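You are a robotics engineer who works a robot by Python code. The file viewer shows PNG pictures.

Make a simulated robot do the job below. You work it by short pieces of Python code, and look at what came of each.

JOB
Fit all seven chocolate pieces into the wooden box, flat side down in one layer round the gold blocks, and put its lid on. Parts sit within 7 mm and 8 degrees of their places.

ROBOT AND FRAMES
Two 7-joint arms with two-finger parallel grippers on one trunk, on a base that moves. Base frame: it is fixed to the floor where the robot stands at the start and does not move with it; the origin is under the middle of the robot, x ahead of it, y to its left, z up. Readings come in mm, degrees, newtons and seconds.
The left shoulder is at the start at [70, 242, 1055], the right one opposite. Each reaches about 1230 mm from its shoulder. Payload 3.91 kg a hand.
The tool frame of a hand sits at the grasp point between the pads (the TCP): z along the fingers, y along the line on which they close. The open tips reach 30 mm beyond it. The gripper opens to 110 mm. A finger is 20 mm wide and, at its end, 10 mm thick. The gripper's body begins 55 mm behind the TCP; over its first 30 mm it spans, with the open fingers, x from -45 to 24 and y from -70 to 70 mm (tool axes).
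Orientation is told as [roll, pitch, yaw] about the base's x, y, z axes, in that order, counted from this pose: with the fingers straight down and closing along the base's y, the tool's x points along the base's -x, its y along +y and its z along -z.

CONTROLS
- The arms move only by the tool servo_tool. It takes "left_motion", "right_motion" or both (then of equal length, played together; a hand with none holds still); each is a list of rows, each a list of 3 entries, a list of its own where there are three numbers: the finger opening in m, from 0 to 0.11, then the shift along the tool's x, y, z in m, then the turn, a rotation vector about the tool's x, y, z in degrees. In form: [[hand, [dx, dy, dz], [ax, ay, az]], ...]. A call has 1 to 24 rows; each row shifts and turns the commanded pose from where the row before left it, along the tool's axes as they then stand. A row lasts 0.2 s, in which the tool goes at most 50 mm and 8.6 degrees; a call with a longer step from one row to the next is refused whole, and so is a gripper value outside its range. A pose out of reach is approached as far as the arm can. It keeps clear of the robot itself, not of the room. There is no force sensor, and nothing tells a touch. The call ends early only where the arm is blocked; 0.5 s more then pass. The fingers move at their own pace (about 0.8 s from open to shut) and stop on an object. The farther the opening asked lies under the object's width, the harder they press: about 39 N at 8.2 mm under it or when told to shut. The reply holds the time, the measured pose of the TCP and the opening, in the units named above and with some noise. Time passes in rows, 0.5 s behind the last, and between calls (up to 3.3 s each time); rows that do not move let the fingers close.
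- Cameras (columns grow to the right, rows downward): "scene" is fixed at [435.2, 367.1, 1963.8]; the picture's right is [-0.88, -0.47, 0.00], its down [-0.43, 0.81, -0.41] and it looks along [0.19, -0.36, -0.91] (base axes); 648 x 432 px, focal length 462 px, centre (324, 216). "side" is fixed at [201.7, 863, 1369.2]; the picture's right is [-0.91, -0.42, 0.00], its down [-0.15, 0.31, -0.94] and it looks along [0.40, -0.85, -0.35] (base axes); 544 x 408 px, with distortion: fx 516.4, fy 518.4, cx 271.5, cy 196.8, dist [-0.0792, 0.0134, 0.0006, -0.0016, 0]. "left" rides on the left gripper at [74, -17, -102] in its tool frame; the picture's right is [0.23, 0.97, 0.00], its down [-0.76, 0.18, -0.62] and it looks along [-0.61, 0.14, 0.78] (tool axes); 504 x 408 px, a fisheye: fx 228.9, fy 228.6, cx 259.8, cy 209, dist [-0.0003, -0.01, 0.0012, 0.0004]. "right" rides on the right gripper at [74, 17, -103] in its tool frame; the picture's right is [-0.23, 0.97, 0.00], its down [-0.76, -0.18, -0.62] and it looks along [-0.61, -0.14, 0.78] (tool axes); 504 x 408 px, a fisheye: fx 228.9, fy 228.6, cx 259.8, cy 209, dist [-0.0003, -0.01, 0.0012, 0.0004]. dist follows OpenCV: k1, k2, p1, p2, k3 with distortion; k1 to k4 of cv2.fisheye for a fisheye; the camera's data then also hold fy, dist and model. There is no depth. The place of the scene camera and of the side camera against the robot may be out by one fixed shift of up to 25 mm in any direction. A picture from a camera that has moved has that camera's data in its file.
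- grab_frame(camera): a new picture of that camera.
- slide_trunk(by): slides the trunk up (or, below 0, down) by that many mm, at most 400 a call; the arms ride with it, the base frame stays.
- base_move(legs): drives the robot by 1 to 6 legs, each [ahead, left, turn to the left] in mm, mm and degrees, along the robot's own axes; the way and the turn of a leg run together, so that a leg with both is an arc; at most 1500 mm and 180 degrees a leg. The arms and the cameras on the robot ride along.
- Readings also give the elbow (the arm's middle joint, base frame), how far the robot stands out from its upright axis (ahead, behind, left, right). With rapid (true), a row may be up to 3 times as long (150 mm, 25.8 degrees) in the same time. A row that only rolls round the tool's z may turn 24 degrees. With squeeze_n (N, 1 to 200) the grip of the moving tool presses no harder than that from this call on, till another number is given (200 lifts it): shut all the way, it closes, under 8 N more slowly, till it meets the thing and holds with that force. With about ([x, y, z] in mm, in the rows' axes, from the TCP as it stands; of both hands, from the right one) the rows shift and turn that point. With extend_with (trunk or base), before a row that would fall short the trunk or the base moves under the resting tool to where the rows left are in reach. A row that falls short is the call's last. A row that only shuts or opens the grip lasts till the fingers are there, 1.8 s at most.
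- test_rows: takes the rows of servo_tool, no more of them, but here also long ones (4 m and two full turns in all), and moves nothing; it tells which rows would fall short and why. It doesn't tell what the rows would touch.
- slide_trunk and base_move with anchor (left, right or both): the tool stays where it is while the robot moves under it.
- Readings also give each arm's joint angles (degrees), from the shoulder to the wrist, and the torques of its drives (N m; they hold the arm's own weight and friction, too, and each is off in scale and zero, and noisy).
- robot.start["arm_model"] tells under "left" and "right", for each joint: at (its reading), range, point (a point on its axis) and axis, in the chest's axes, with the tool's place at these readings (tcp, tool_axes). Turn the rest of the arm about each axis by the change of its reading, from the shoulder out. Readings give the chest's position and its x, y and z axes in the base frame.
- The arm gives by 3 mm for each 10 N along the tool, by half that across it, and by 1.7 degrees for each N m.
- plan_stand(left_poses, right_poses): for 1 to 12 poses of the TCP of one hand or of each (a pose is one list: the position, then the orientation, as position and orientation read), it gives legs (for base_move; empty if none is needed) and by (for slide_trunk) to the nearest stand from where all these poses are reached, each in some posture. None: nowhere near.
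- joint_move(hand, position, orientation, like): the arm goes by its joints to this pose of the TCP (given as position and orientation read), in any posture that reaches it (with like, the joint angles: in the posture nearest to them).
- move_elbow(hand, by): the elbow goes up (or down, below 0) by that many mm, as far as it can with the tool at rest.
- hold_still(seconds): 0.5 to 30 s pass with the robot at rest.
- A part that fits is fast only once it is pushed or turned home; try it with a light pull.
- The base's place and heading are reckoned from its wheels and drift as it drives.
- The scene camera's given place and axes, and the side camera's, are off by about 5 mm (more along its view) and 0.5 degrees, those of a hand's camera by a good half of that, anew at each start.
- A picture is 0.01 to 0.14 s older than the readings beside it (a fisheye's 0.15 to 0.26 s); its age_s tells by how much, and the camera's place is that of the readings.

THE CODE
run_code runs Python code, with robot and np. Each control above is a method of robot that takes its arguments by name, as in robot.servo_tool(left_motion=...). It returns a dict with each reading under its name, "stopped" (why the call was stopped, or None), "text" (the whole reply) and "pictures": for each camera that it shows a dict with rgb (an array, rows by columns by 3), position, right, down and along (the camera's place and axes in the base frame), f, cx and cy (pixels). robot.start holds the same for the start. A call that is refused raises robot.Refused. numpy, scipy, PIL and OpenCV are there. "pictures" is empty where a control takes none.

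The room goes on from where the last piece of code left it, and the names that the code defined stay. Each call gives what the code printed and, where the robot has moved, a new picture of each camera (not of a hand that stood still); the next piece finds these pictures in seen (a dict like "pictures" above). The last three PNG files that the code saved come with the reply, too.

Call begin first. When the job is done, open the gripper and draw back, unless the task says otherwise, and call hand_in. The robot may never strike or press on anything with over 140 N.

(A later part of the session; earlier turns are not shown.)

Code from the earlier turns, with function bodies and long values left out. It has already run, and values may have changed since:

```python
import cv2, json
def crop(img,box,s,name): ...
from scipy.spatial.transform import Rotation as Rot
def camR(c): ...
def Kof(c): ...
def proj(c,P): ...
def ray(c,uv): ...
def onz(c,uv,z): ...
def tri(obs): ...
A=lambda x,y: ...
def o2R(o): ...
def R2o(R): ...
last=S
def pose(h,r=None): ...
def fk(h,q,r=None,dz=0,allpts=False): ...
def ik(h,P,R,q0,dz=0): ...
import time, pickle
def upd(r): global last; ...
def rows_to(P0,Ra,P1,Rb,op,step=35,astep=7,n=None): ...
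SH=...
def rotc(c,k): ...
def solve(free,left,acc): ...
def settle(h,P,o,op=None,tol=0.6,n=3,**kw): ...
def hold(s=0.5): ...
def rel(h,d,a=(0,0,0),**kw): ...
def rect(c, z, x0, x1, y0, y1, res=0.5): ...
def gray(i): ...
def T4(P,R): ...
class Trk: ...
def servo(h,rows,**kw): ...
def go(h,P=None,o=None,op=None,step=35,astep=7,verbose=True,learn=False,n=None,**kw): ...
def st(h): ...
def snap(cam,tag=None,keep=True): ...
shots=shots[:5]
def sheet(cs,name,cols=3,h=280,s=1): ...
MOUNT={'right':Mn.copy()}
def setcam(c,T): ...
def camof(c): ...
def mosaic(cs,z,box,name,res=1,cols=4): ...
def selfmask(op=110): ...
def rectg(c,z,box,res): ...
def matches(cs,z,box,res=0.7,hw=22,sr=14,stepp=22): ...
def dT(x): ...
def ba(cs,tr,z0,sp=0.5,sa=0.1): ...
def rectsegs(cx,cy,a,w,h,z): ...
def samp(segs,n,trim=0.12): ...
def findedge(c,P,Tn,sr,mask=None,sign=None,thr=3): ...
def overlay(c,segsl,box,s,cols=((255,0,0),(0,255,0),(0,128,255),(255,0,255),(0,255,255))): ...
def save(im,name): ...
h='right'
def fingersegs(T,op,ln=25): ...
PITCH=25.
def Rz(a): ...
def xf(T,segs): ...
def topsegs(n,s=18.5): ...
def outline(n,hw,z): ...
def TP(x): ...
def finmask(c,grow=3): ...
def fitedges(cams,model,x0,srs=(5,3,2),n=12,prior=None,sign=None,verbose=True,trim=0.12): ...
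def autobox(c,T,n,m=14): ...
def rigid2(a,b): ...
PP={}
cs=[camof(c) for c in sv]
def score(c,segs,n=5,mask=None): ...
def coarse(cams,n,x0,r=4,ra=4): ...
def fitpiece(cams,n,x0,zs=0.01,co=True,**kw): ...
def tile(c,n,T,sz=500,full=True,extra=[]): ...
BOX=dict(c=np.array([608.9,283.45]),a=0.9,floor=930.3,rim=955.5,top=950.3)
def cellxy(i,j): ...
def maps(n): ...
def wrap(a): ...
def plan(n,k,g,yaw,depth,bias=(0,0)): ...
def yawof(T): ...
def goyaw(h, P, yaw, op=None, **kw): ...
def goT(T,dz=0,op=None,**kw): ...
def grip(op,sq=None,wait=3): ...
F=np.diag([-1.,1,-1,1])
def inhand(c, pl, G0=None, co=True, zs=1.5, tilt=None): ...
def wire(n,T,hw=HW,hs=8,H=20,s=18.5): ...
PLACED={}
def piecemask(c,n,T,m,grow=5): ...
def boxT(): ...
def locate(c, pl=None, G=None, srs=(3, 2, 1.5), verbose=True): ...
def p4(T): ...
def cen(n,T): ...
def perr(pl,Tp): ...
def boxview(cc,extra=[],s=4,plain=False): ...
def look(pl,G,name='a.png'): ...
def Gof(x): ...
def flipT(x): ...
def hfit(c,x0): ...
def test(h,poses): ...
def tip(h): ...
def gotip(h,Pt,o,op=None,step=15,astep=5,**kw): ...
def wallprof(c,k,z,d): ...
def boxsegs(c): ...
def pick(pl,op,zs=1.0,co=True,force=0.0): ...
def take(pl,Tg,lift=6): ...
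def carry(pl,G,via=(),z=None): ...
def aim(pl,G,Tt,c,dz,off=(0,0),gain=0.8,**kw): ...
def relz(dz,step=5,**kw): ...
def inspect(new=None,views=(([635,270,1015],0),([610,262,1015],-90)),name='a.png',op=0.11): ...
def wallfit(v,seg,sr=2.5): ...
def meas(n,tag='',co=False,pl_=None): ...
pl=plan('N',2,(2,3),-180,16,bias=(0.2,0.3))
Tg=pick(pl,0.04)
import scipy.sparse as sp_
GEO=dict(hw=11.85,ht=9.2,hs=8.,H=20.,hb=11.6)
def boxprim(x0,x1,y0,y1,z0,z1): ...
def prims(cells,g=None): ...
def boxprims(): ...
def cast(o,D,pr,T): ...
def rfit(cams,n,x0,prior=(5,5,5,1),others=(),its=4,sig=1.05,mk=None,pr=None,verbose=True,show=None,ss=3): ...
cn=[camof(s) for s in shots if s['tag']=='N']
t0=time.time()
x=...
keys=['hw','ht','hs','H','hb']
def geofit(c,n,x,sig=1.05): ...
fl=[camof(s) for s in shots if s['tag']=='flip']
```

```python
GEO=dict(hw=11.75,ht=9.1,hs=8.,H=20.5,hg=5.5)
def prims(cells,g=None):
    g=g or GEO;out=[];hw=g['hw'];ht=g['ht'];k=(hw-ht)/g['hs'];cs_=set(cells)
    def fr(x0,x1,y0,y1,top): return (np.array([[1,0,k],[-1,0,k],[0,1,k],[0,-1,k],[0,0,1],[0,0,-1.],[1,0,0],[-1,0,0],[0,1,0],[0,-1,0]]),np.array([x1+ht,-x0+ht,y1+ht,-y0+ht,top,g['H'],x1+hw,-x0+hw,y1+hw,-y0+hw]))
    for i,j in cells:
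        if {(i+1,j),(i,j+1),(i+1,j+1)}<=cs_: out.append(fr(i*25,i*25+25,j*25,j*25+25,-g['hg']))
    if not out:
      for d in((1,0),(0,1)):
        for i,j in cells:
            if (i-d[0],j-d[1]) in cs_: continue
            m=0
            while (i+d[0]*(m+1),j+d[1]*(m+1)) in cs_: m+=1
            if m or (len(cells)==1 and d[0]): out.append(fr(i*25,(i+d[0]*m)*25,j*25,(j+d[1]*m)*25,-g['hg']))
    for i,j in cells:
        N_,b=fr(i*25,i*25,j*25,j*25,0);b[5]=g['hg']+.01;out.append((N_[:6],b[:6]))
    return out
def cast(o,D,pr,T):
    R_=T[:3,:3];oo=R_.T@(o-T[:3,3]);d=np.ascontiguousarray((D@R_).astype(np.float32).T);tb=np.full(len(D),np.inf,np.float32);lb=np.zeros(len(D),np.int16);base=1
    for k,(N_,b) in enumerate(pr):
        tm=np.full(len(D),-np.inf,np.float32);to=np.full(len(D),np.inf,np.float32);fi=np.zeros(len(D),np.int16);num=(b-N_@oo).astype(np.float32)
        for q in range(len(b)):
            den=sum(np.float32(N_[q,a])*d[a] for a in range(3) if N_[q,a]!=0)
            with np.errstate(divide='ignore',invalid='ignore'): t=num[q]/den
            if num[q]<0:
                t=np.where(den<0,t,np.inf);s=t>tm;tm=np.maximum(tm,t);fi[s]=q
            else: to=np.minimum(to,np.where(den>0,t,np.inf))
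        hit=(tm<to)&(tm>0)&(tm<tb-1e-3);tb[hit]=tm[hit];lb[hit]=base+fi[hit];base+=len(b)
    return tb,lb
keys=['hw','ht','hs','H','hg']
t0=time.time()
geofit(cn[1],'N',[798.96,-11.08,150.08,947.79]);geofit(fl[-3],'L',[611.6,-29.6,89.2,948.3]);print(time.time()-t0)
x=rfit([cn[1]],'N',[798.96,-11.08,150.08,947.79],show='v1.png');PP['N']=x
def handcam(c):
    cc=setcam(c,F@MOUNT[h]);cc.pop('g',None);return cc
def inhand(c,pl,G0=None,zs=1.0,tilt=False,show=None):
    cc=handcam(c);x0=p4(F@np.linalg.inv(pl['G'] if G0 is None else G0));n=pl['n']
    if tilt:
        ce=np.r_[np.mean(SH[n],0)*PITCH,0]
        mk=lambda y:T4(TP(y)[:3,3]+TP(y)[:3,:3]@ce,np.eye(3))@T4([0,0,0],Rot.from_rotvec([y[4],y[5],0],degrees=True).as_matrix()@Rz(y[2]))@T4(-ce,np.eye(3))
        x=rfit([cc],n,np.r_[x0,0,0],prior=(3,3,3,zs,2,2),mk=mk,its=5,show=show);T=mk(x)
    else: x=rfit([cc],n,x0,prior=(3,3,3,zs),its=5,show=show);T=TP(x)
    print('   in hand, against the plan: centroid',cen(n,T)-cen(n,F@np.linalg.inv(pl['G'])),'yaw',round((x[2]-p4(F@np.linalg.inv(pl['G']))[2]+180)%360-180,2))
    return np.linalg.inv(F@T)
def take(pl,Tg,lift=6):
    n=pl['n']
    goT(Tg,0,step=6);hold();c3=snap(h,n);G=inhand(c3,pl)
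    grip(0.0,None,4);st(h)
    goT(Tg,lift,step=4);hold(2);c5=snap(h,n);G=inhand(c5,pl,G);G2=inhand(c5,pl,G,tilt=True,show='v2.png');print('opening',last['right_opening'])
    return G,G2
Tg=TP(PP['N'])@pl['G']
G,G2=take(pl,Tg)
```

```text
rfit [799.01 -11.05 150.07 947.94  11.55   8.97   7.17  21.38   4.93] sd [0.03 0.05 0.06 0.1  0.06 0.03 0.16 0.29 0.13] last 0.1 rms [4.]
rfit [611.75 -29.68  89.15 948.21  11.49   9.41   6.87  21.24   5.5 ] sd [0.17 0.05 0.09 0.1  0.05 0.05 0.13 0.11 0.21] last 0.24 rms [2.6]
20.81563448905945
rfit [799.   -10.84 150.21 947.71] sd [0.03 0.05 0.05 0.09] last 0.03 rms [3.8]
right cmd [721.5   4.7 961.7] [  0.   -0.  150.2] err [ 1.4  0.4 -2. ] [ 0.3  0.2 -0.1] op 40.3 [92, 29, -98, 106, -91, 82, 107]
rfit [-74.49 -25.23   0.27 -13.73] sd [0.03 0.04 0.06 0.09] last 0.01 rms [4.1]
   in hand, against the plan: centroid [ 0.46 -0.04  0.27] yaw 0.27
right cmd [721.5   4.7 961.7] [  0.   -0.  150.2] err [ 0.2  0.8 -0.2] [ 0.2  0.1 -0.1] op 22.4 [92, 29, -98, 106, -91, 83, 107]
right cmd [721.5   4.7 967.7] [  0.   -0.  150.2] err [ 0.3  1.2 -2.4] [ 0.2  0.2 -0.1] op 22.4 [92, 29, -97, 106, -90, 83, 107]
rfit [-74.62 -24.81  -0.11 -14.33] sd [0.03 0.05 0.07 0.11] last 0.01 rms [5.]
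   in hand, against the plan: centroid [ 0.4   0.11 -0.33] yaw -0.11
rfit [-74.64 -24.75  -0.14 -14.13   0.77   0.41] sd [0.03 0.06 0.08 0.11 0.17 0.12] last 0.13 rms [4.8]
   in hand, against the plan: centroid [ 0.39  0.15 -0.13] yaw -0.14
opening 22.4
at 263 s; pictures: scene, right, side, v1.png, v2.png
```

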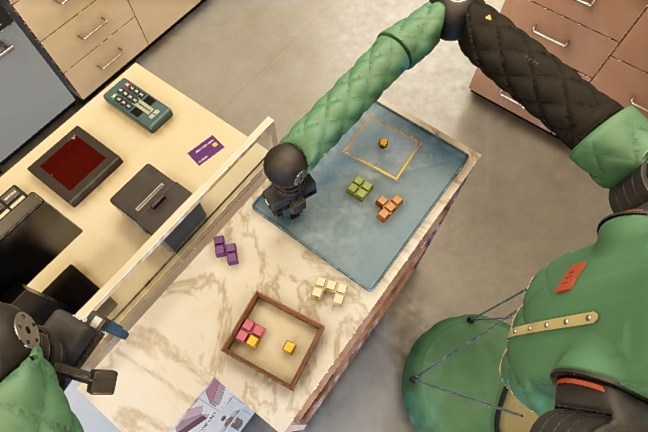

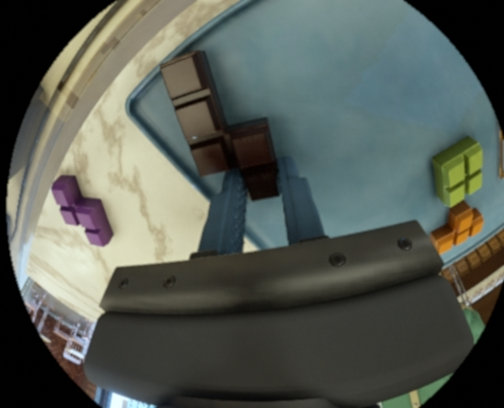

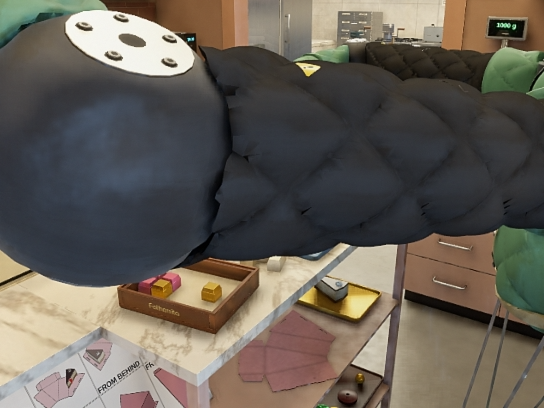

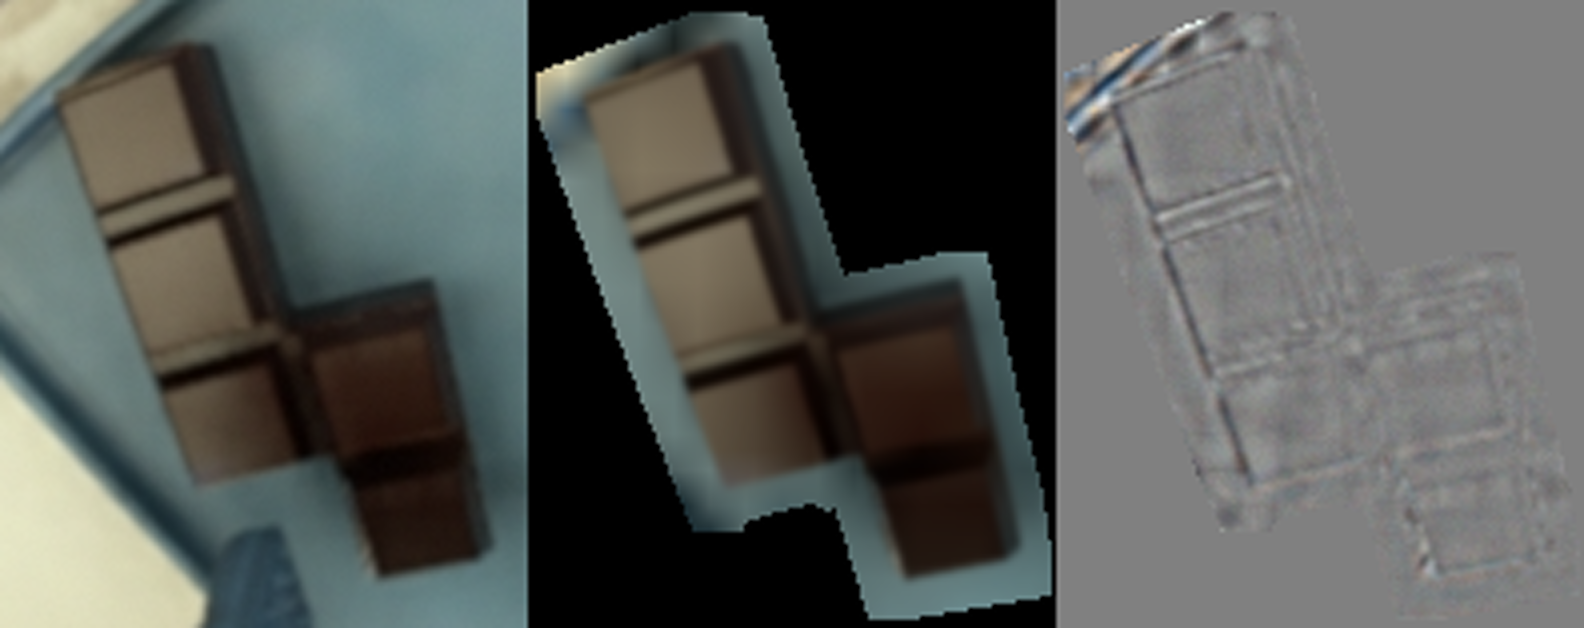

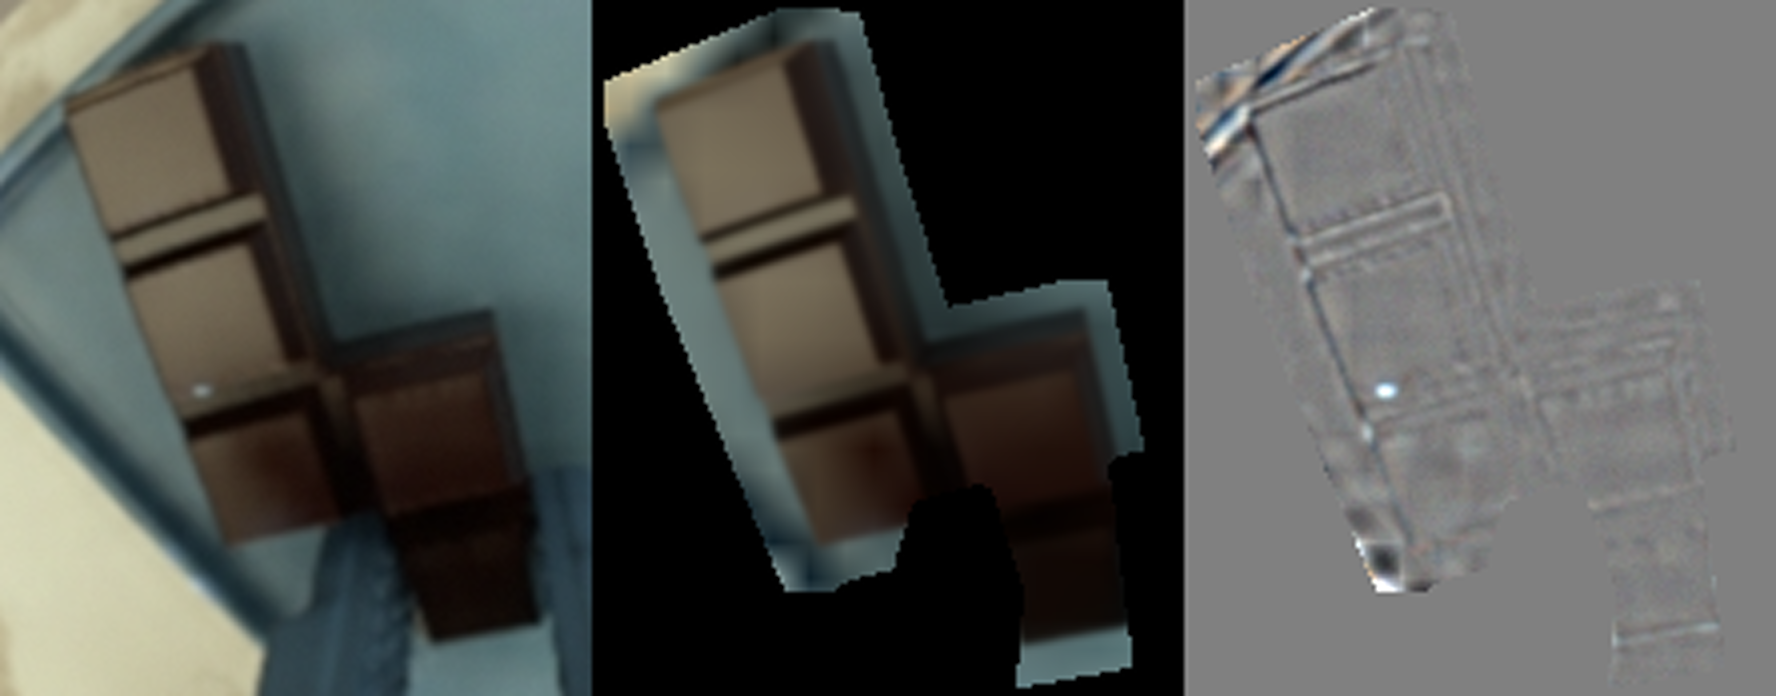

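```python
def others(skip=None):
    B=boxT();o=[(boxprims(),B),(prims([(0,0)]),B@T4([37.5,25,BOX['top']],np.eye(3))),(prims([(0,0)]),B@T4([-37.5,0,BOX['top']],np.eye(3)))]
    return o+[(prims(SH[n]),T) for n,T in PLACED.items() if n!=skip]
carry(pl,G,via=[(660,120)])
Tt,c=look(pl,G,None)
aim(pl,G,Tt,c,27,step=6)
Tt,c=look(pl,G,'v1.png');G1=inhand(c,pl,G);G2=inhand(c,pl,G,tilt=True)
```

```text
right cmd [ 660.   120.  1000.4] [ -0.   -0.  162.4] err [ 0.9  0.7 -1.9] [-0.  -0.1 -0.2] op 22.4 [94, 18, -96, 107, -88, 84, 106]
right cmd [ 649.3  152.5 1000.5] [ -0.   -0.  165.6] err [ 0.5  0.8 -0.4] [ 0.  -0.2 -0.1] op 22.4 [94, 15, -96, 106, -88, 84, 105]
right cmd [ 596.7  308.6 1000.5] [  -0.   -0. -179.] err [ 0.8  0.4 -1.9] [ 0.2  0.2 -0. ] op 22.4 [93, -1, -94, 96, -88, 85, 96]
locate [ 0.07  1.   -1.97  0.01  0.5  -0.04] [99, 44, 21] med 0.16
piece error [ 0.05  1.   33.57 -0.04]
right cmd [596.6 307.8 993.6] [   0.    0. -179.] err [ 0.8  0.7 -2.3] [ 0.1  0.2 -0. ] op 22.4 [93, -1, -95, 96, -88, 85, 96]
locate [ 0.39  1.   -1.87 -0.01  0.6  -0.11] [92, 46, 24] med 0.18
piece error [ 0.22  0.15 26.74 -0.08]
rfit [-74.71 -24.87   0.05 -14.02] sd [0.06 0.07 0.11 0.13] last 0.04 rms [6.]
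   in hand, against the plan: centroid [ 0.29  0.17 -0.02] yaw 0.05
rfit [-74.71 -24.56  -0.21 -13.59   0.28   0.99] sd [0.06 0.08 0.12 0.15 0.23 0.16] last 0.11 rms [6.2]
   in hand, against the plan: centroid [0.33 0.3  0.41] yaw -0.21
at 271 s; pictures: scene, right, side, v1.png
```

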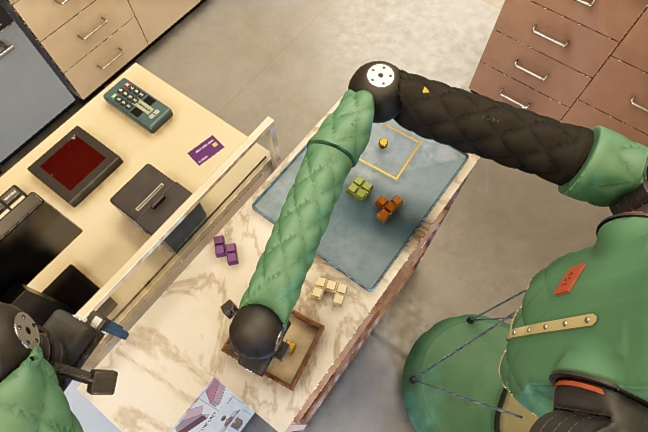

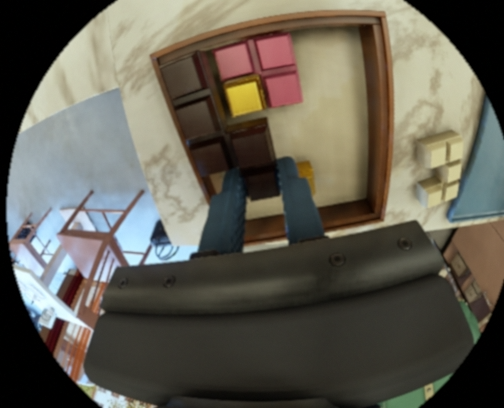

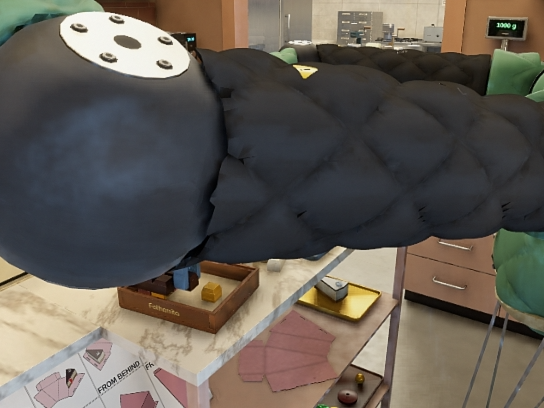

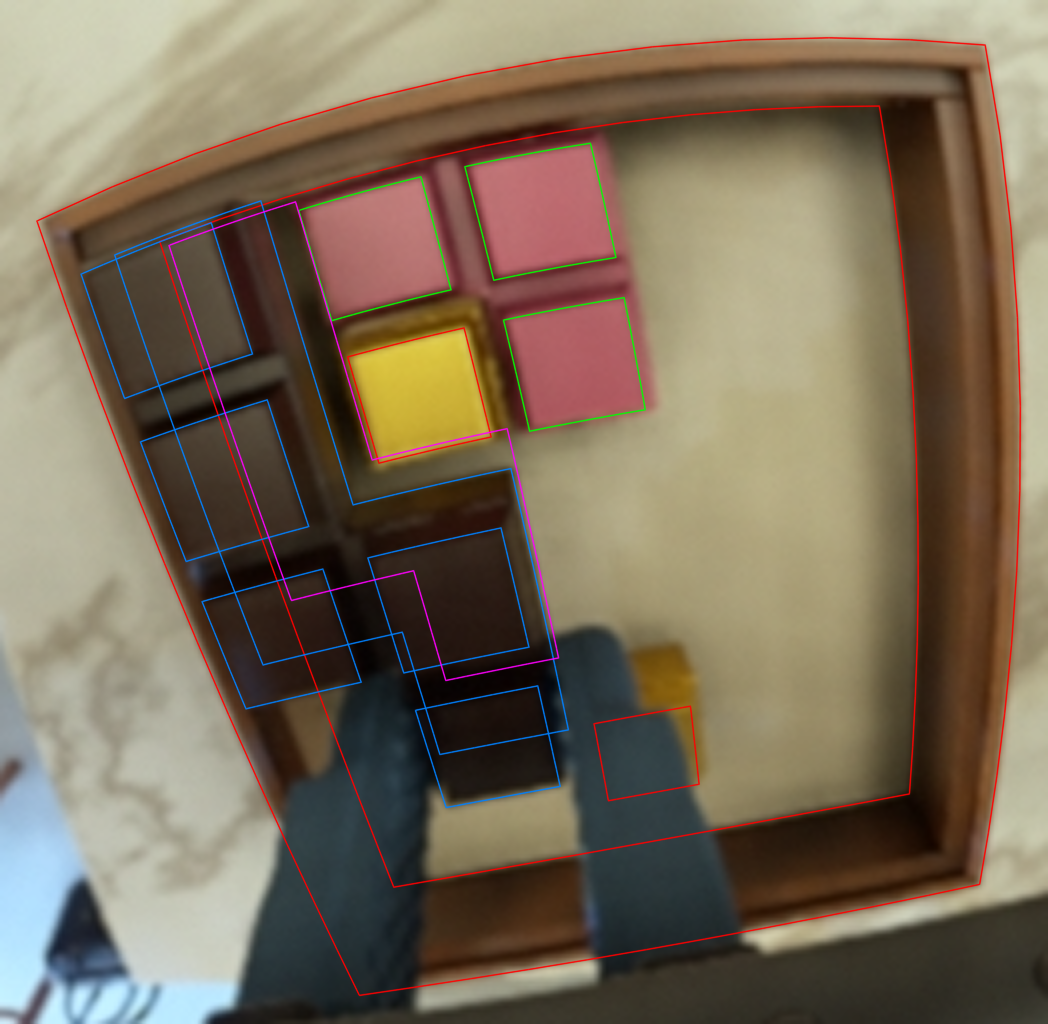

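```python
def descend(stages,name='v1.png'):
    global Tt,c
    for dz,off in stages:
        aim(pl,G,Tt,c,dz,off,gain=0.7,verbose=False);Tt,c=look(pl,G,name);e=perr(pl,Tt@np.linalg.inv(G))
        if abs(e[2]-dz)>1.4 or np.abs(e[:2]-off).max()>1.3: print('off');return False
    return True
descend([(23.5,(-0.6,-0.6)),(18,(-0.5,-0.5)),(13,(0,0)),(8,(0,0)),(2.5,(0,0))]);G1=inhand(c,pl,G)
```

```text
locate [-0.51  0.87 -1.39 -0.04  0.43 -0.1 ] [91, 45, 20] med 0.16
piece error [-1.32 -0.5  23.72 -0.01]
locate [ 0.12  1.25 -1.06 -0.04  0.45 -0.14] [106, 45, 22] med 0.16
piece error [-0.18 -0.16 18.05 -0.05]
locate [ 0.11  0.51 -1.   -0.06  0.45 -0.16] [104, 45, 12] med 0.15
piece error [-0.14 -0.81 12.77 -0.03]
locate [-0.19  1.2  -1.3  -0.04  0.49 -0.2 ] [97, 45, 12] med 0.17
piece error [-0.42  0.41  7.4  -0.05]
locate [-0.51  1.08 -0.94 -0.05  0.47 -0.23] [88, 44, 12] med 0.17
piece error [-0.53 -0.02  2.57 -0.04]
rfit [-74.58 -24.67   0.09 -13.81] sd [0.05 0.05 0.08 0.11] last 0.08 rms [7.]
   in hand, against the plan: centroid [0.4  0.4  0.19] yaw 0.09
at 278 s; pictures: scene, right, side, v1.png
```

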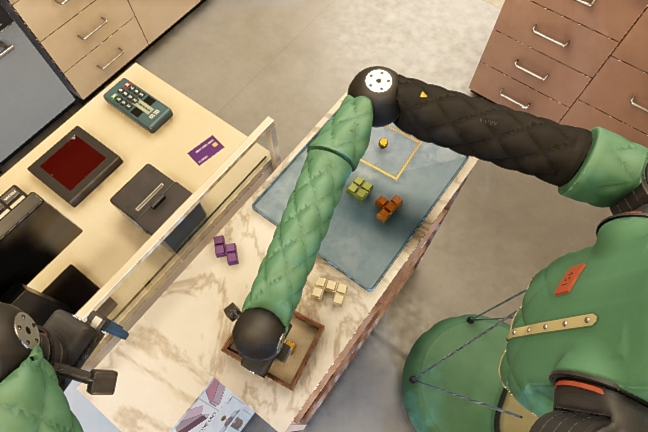

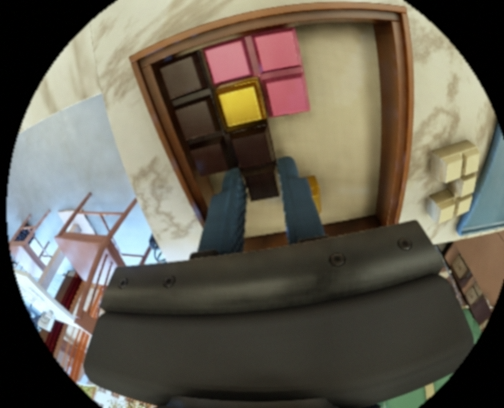

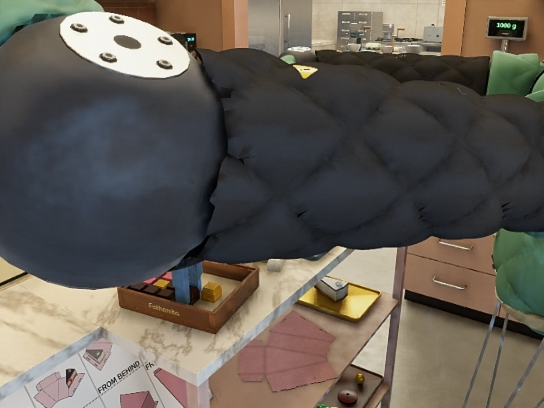

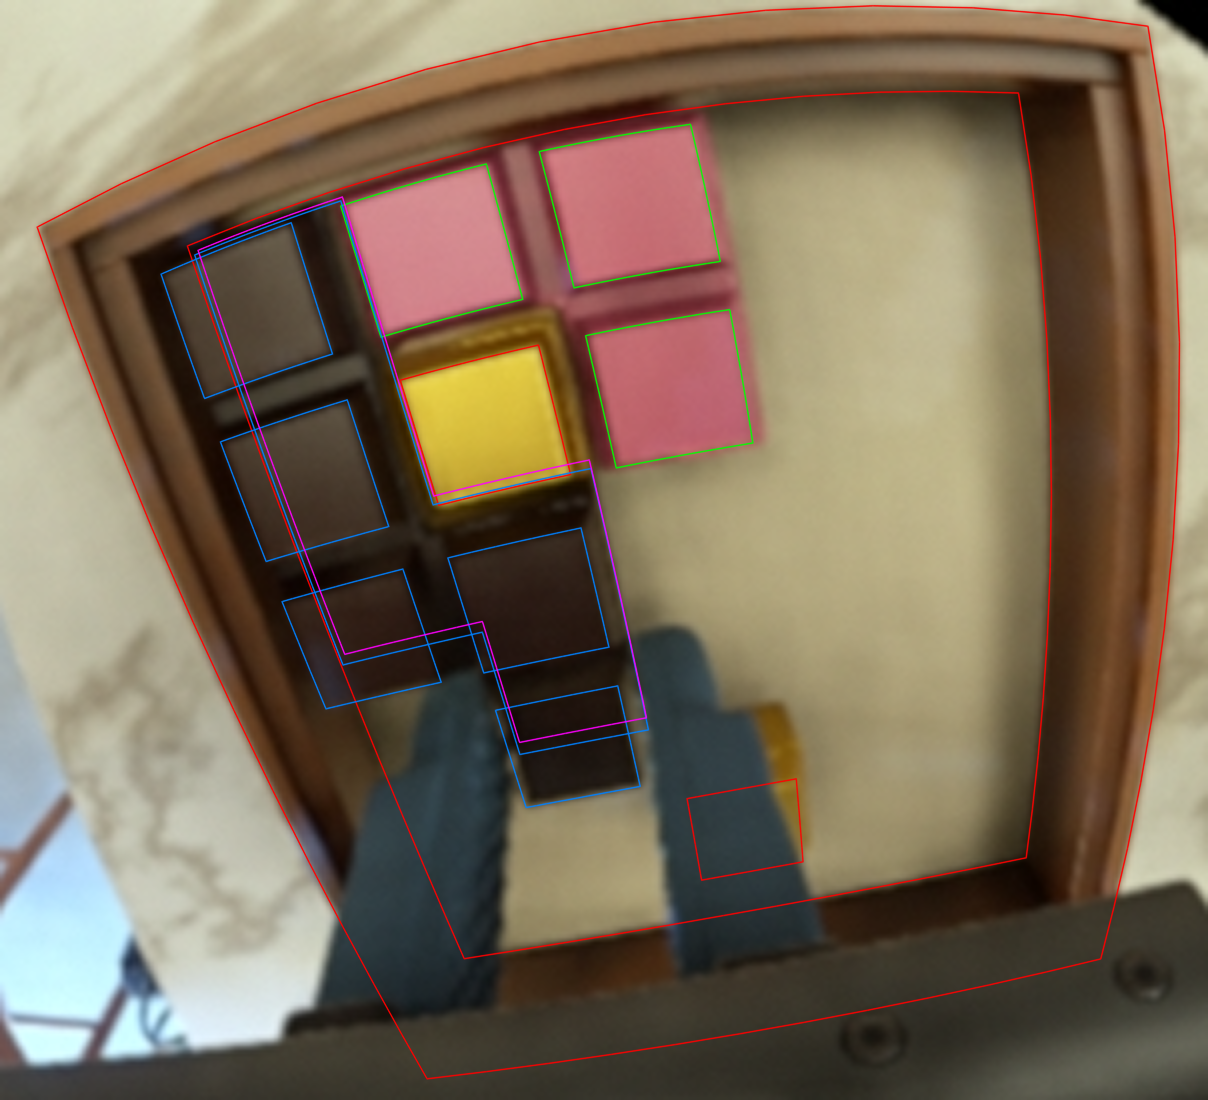

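```python
def nominal(n,T):
    k,o=min(maps(n),key=lambda m:abs((p4(T)[2]-90*m[0]+180)%360-180));return TP([*cellxy(*o),BOX['a']+90*k,BOX['top']])
def measure(names,cams_=None,zs=1.0,show=None):
    if cams_ is None:
        hold();c_=snap(h,'m');T_,v=locate(c_,verbose=False);cams_=[v]
    for n in names:
        x=rfit(cams_,n,p4(PLACED[n]),prior=(3,3,3,zs),others=others(n),its=5,verbose=False,show=show);PLACED[n]=TP(x)
        print(n,'off nominal (x,y,z,yaw)',perr(dict(n=n,Tt=nominal(n,PLACED[n])),PLACED[n]))
    return cams_[0]
def inspect(names,views=(([610,262,1015],-90),([635,270,1015],0)),name='v3.png',op=0.11):
    cc=[]
    for P,y in views:
        goyaw(h,P,y,op=op,learn=True,verbose=False);hold();c=snap(h,'insp');Tt,v=locate(c);cc.append(v)
    measure(names,cc)
    ims=[boxview(v,s=3.5) for v in cc];H=max(i.shape[0] for i in ims)
    save(np.hstack([np.pad(i,((0,H-i.shape[0]),(0,0),(0,0))) for i in ims]),name)
    return cc
descend([(0.3,(0.3,0))])
grip(0.032);PLACED['N']=pl['Tt'].copy();v=measure('N',zs=0.3)
relz(18,step=3);v=measure('N',zs=0.3)
relz(28,step=8)
cc=inspect('LN',views=(([590,285,1015],-180),([610,262,1015],-90)))
```

```text
locate [-0.21  0.69 -1.04 -0.03  0.38 -0.23] [89, 43, 11] med 0.18
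piece error [ 0.3  -0.4  -0.04 -0.02]
N off nominal (x,y,z,yaw) [ 0.74 -0.08  0.17  0.15]
right cmd [597.2 307.5 983.9] [   0.     0.  -178.8] err [-0.3 -0.7 -1.5] [-0.   0.2 -0.2] op 31.7 [92, -1, -95, 96, -89, 84, 96]
N off nominal (x,y,z,yaw) [ 0.69 -0.   -0.17  0.08]
right cmd [ 597.2  307.5 1011.9] [   0.     0.  -178.8] err [ 0.9  0.7 -1.5] [-0.   0.2 -0.2] op 31.7 [94, -1, -94, 96, -87, 86, 96]
locate [-0.34  0.92 -1.01 -0.05  0.36  0.  ] [133, 60, 39] med 0.12
locate [-0.8   0.93 -1.19 -0.68  0.06 -0.03] [130, 52, 48] med 0.2
L off nominal (x,y,z,yaw) [0.03 0.26 0.25 0.01]
N off nominal (x,y,z,yaw) [ 0.75 -0.07  0.24  0.18]
at 290 s; pictures: scene, right, side, v1.png, v3.png
```

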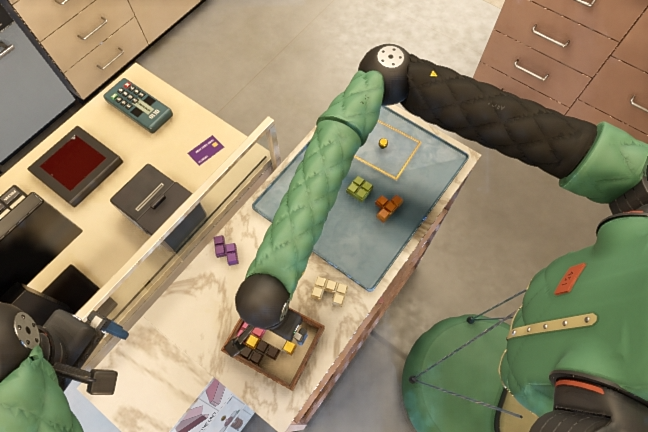

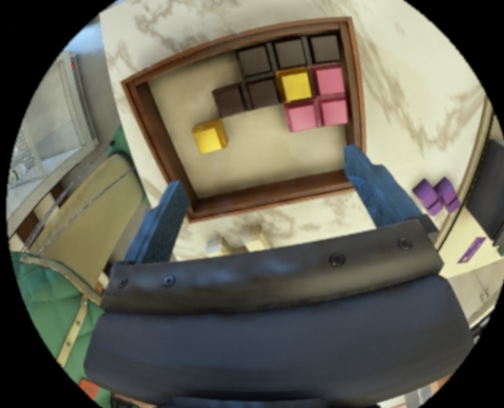

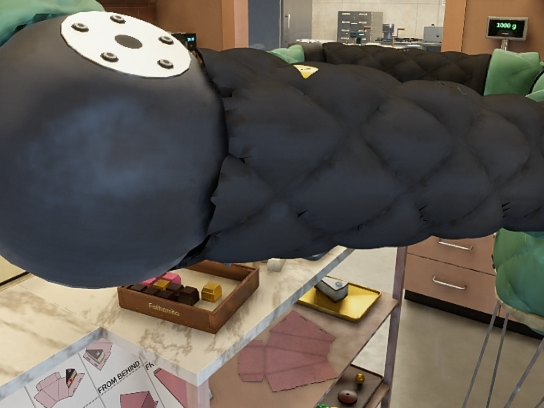

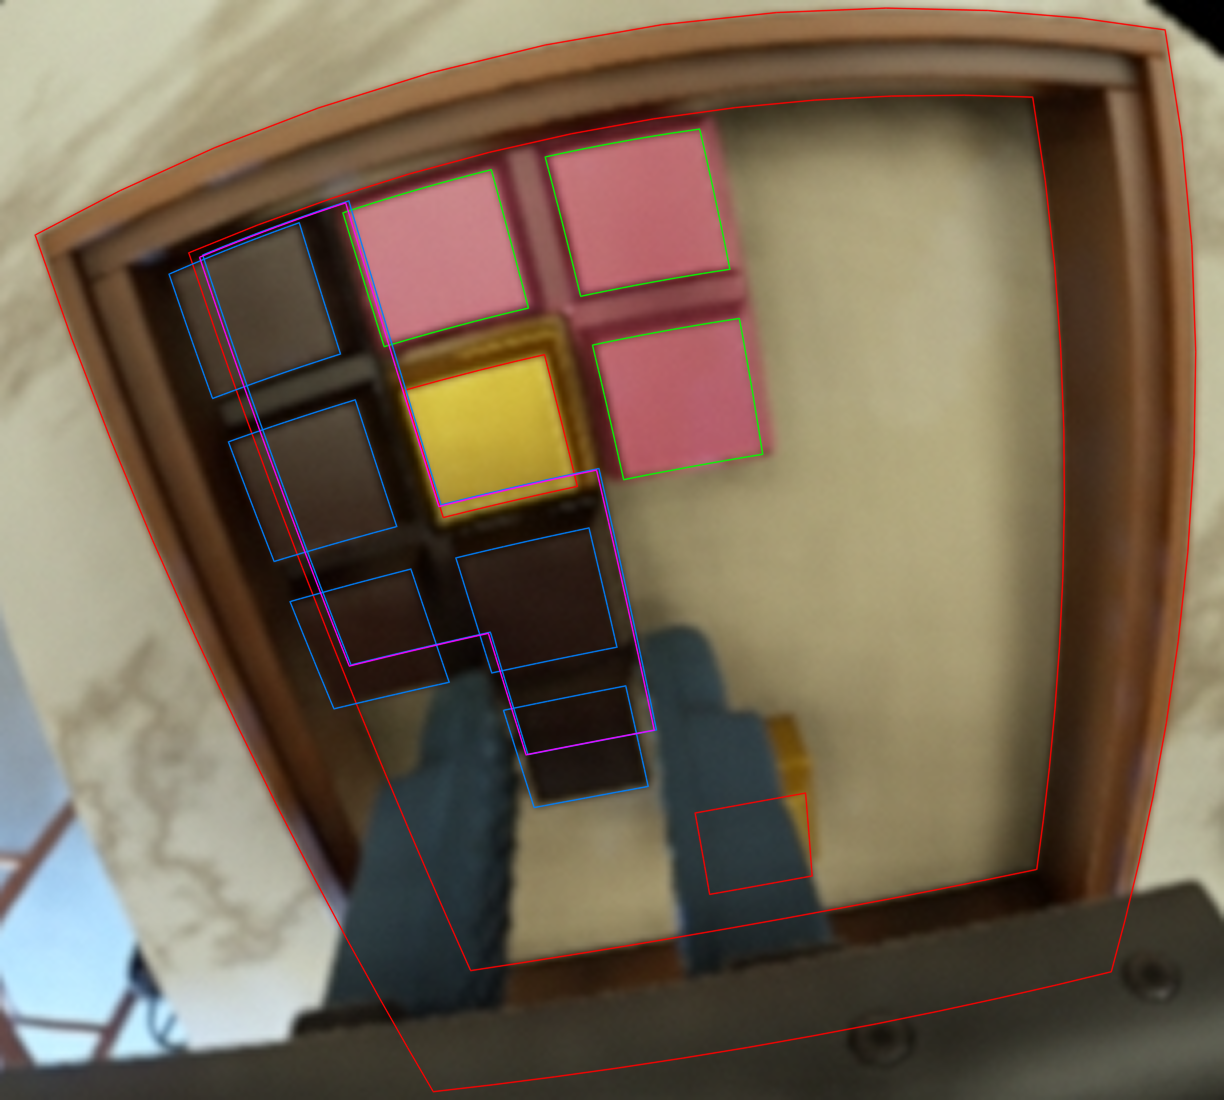

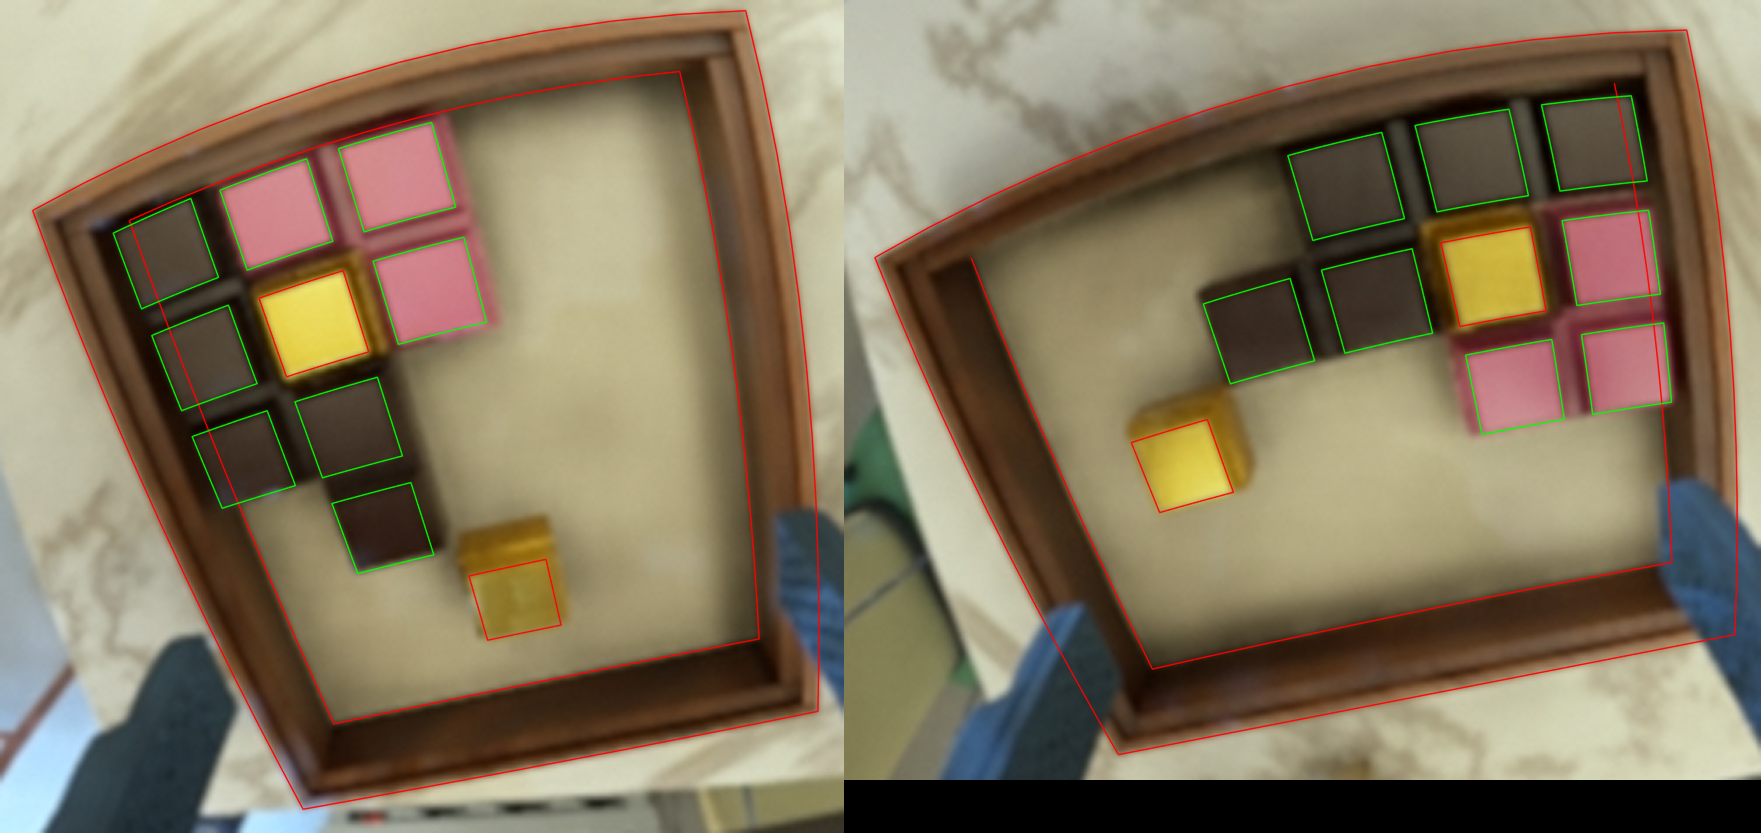

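```python
print(onz(cs[3],[(0,0)],947)*0)
goyaw(h,[640,0,1040],-90,learn=True,op=0.09)
vI=[]
for P,y in[([700,-340,1030],-60),([720,-380,1010],-120),([722,-355,1010],-177)]:
    goyaw(h,P,y,learn=True);hold();vI.append(camof(snap(h,'I')))
x=coarse(vI,'I',[724,-378,93,946.5],r=5,ra=2);print(x)
x=rfit(vI,'I',x,prior=(5,5,5,2),its=6,show='v2.png');PP['I']=x
save(np.hstack([tile(v,'I',TP(x),560) for v in vI]),'v1.png')
save(np.hstack([rect(v,932,680,770,-420,-330,res=0.16) for v in vI]),'v3.png')
```

```text
[[ 0. -0.  0.]]
right cmd [ 639.8    0.1 1039.8] [ -0.   0. -90.] err [-1.5  0.1 -1.3] [-0.1  0.1  0. ] op 90.1 [95, 32, -92, 117, -87, 89, -5]
right cmd [ 699.8 -339.9 1029.6] [  0.   0. -60.] err [-0.6  1.1 -0.6] [ 0.1  0.  -0.2] op 90.1 [94, 63, -92, 114, -88, 90, -68]
right cmd [ 720.  -380.1 1009.6] [  -0.    0. -120.] err [ 0.1 -1.2 -1.9] [ 0.1 -0.1  0.1] op 90.1 [92, 64, -92, 111, -90, 88, -14]
right cmd [ 722.  -355.  1009.6] [  -0.   -0. -177.] err [ 0.  -0.6 -1.1] [ 0.2 -0.  -0. ] op 90.1 [90, 62, -91, 111, -90, 89, 45]
[ 725.  -379.    93.   946.5]
rfit [ 726.01 -379.24   92.61  948.16] sd [0.05 0.04 0.07 0.08] last 0.01 rms [7.5 7.1 4.3]
at 303 s; pictures: scene, right, side, v2.png, v1.png, v3.png
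```

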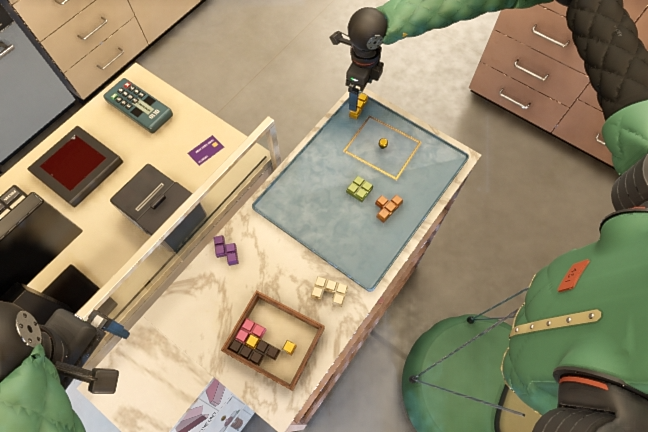

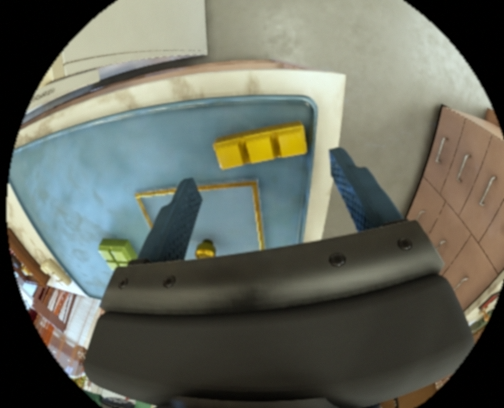

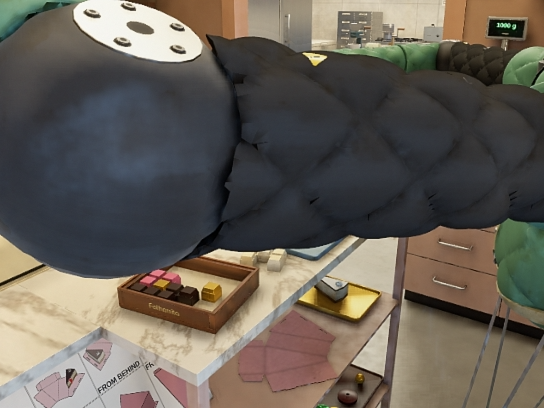

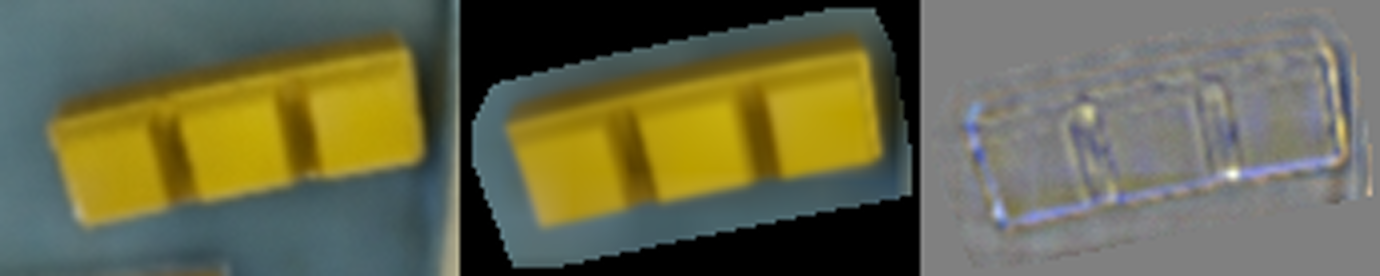

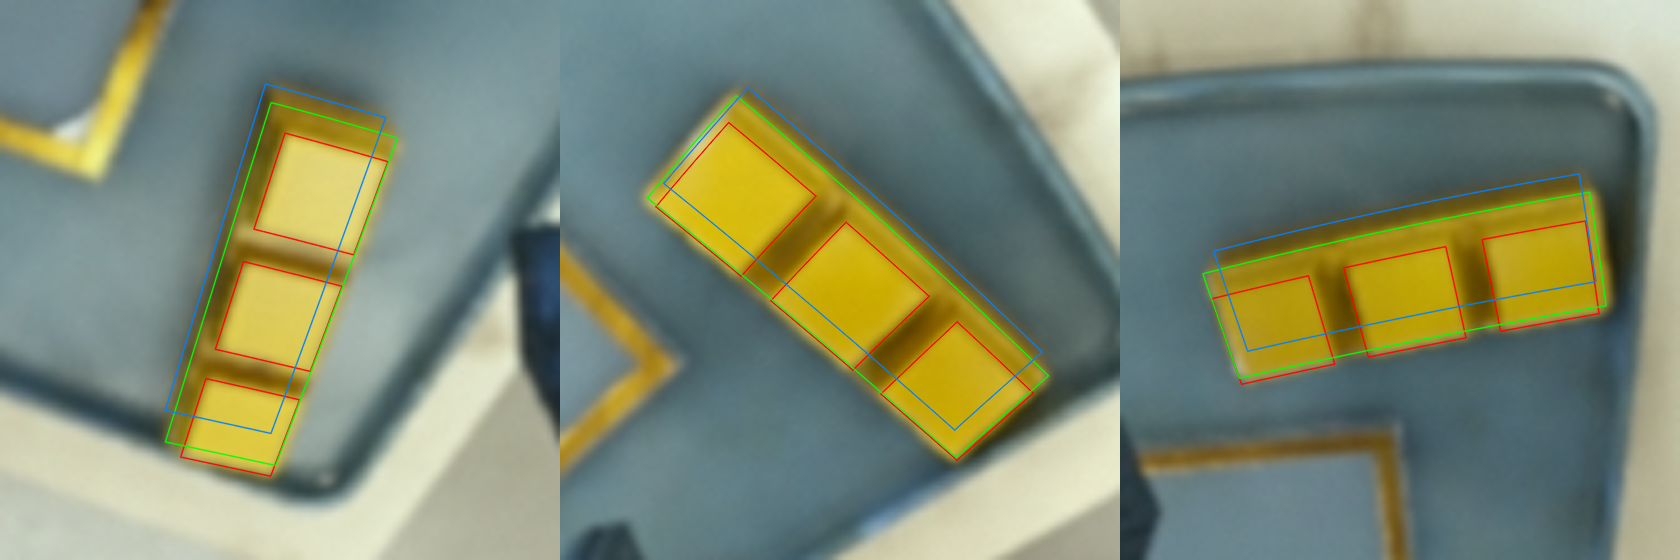

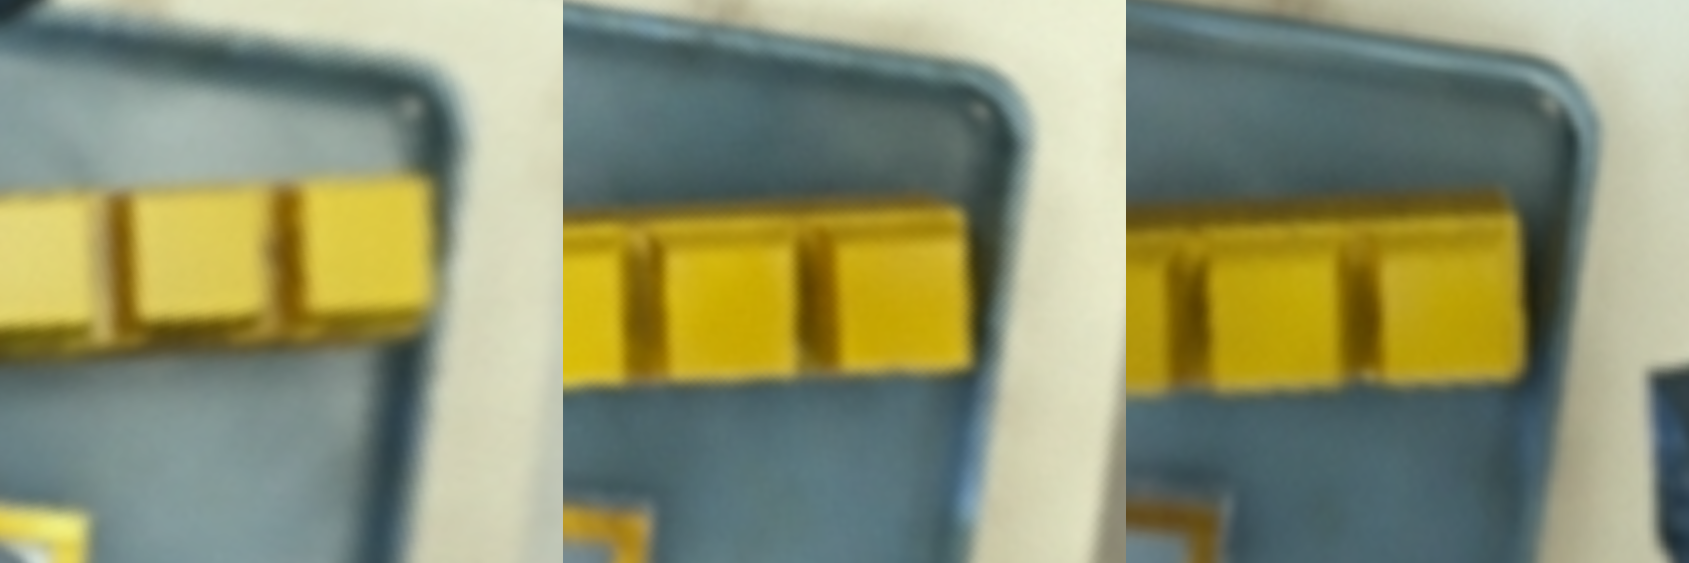

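```python
pl=plan('I',1,(0,2),-180,12,bias=(-0.4,0))
def pick(pl,op,zs=1.0,co=False):
    n=pl['n'];Tg=TP(PP[n])@pl['G']
    goT(Tg,45,op=op,learn=True);hold();c1=camof(snap(h,n))
    x=coarse([c1],n,PP[n]) if co else PP[n]
    x=rfit([c1],n,x,prior=(5,5,5,zs),its=6);Tg=TP(x)@pl['G']
    goT(Tg,pl['depth']+5,step=10,learn=True);hold();c2=camof(snap(h,n))
    x=rfit([c2],n,x,prior=(5,5,5,zs),its=5,show='v1.png');PP[n]=x
    return TP(x)@pl['G']
Tg=pick(pl,0.086);print(yawof(Tg))
G,G2=take(pl,Tg,lift=5)
hold(8);print(last['right_opening']);c=snap(h,'I');G1=inhand(c,pl,G);G2=inhand(c,pl,G,tilt=True,show='v2.png')
```

```text
right cmd [ 724.8 -354.2 1011. ] [  -0.     0.  -177.4] err [ 0.1  0.7 -0.6] [ 0.3  0.  -0. ] op 85.9 [90, 62, -91, 111, -90, 89, 46]
rfit [ 726.71 -380.04   92.3   948.25] sd [0.1  0.07 0.1  0.18] last 0.04 rms [3.7]
right cmd [ 725.6 -355.   983.2] [   0.     0.  -177.7] err [-0.7  0.2  0.6] [0.3 0.  0.3] op 85.9 [88, 62, -91, 110, -92, 87, 46]
rfit [ 726.27 -379.68   92.22  947.87] sd [0.1  0.05 0.1  0.16] last 0.01 rms [3.7]
-177.77526325836985
right cmd [ 725.3 -354.7  965.9] [   0.     0.  -177.8] err [-0.9  0.1 -1.3] [ 0.3 -0.1  0.4] op 85.9 [87, 62, -92, 110, -93, 86, 46]
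rfit [  0.16  24.85 -90.3  -17.96] sd [0.09 0.04 0.09 0.13] last 0.04 rms [3.6]
   in hand, against the plan: centroid [ 0.03 -0.15  0.04] yaw -0.3
right cmd [ 725.3 -354.7  965.9] [   0.     0.  -177.8] err [-1.   0.6 -1.5] [-0.2 -0.  -0.1] op 72.5 [87, 62, -92, 110, -93, 86, 46]
right cmd [ 725.3 -354.7  970.9] [   0.     0.  -177.8] err [ 0.  -0.3 -0.5] [-0.2 -0.  -0.1] op 72.5 [87, 62, -91, 110, -93, 87, 46]
rfit [  0.6   25.48 -90.08 -18.19] sd [0.12 0.06 0.1  0.19] last 0.03 rms [3.]
   in hand, against the plan: centroid [ 0.57  0.48 -0.19] yaw -0.08
rfit [  0.65  25.42 -89.61 -18.46   0.78   1.23] sd [0.12 0.06 0.14 0.18 0.2  0.26] last 0.12 rms [3.1]
   in hand, against the plan: centroid [ 0.82  0.42 -0.46] yaw 0.39
opening 72.5
72.5
rfit [  0.51  25.5  -90.02 -18.03] sd [0.12 0.06 0.1  0.19] last 0.01 rms [3.2]
   in hand, against the plan: centroid [ 0.5   0.5  -0.03] yaw -0.02
rfit [  0.67  25.44 -89.64 -18.43   0.68   1.39] sd [0.13 0.06 0.16 0.19 0.23 0.27] last 0.17 rms [3.1]
   in hand, against the plan: centroid [ 0.83  0.44 -0.43] yaw 0.36
at 319 s; pictures: scene, right, side, v1.png, v2.png
```

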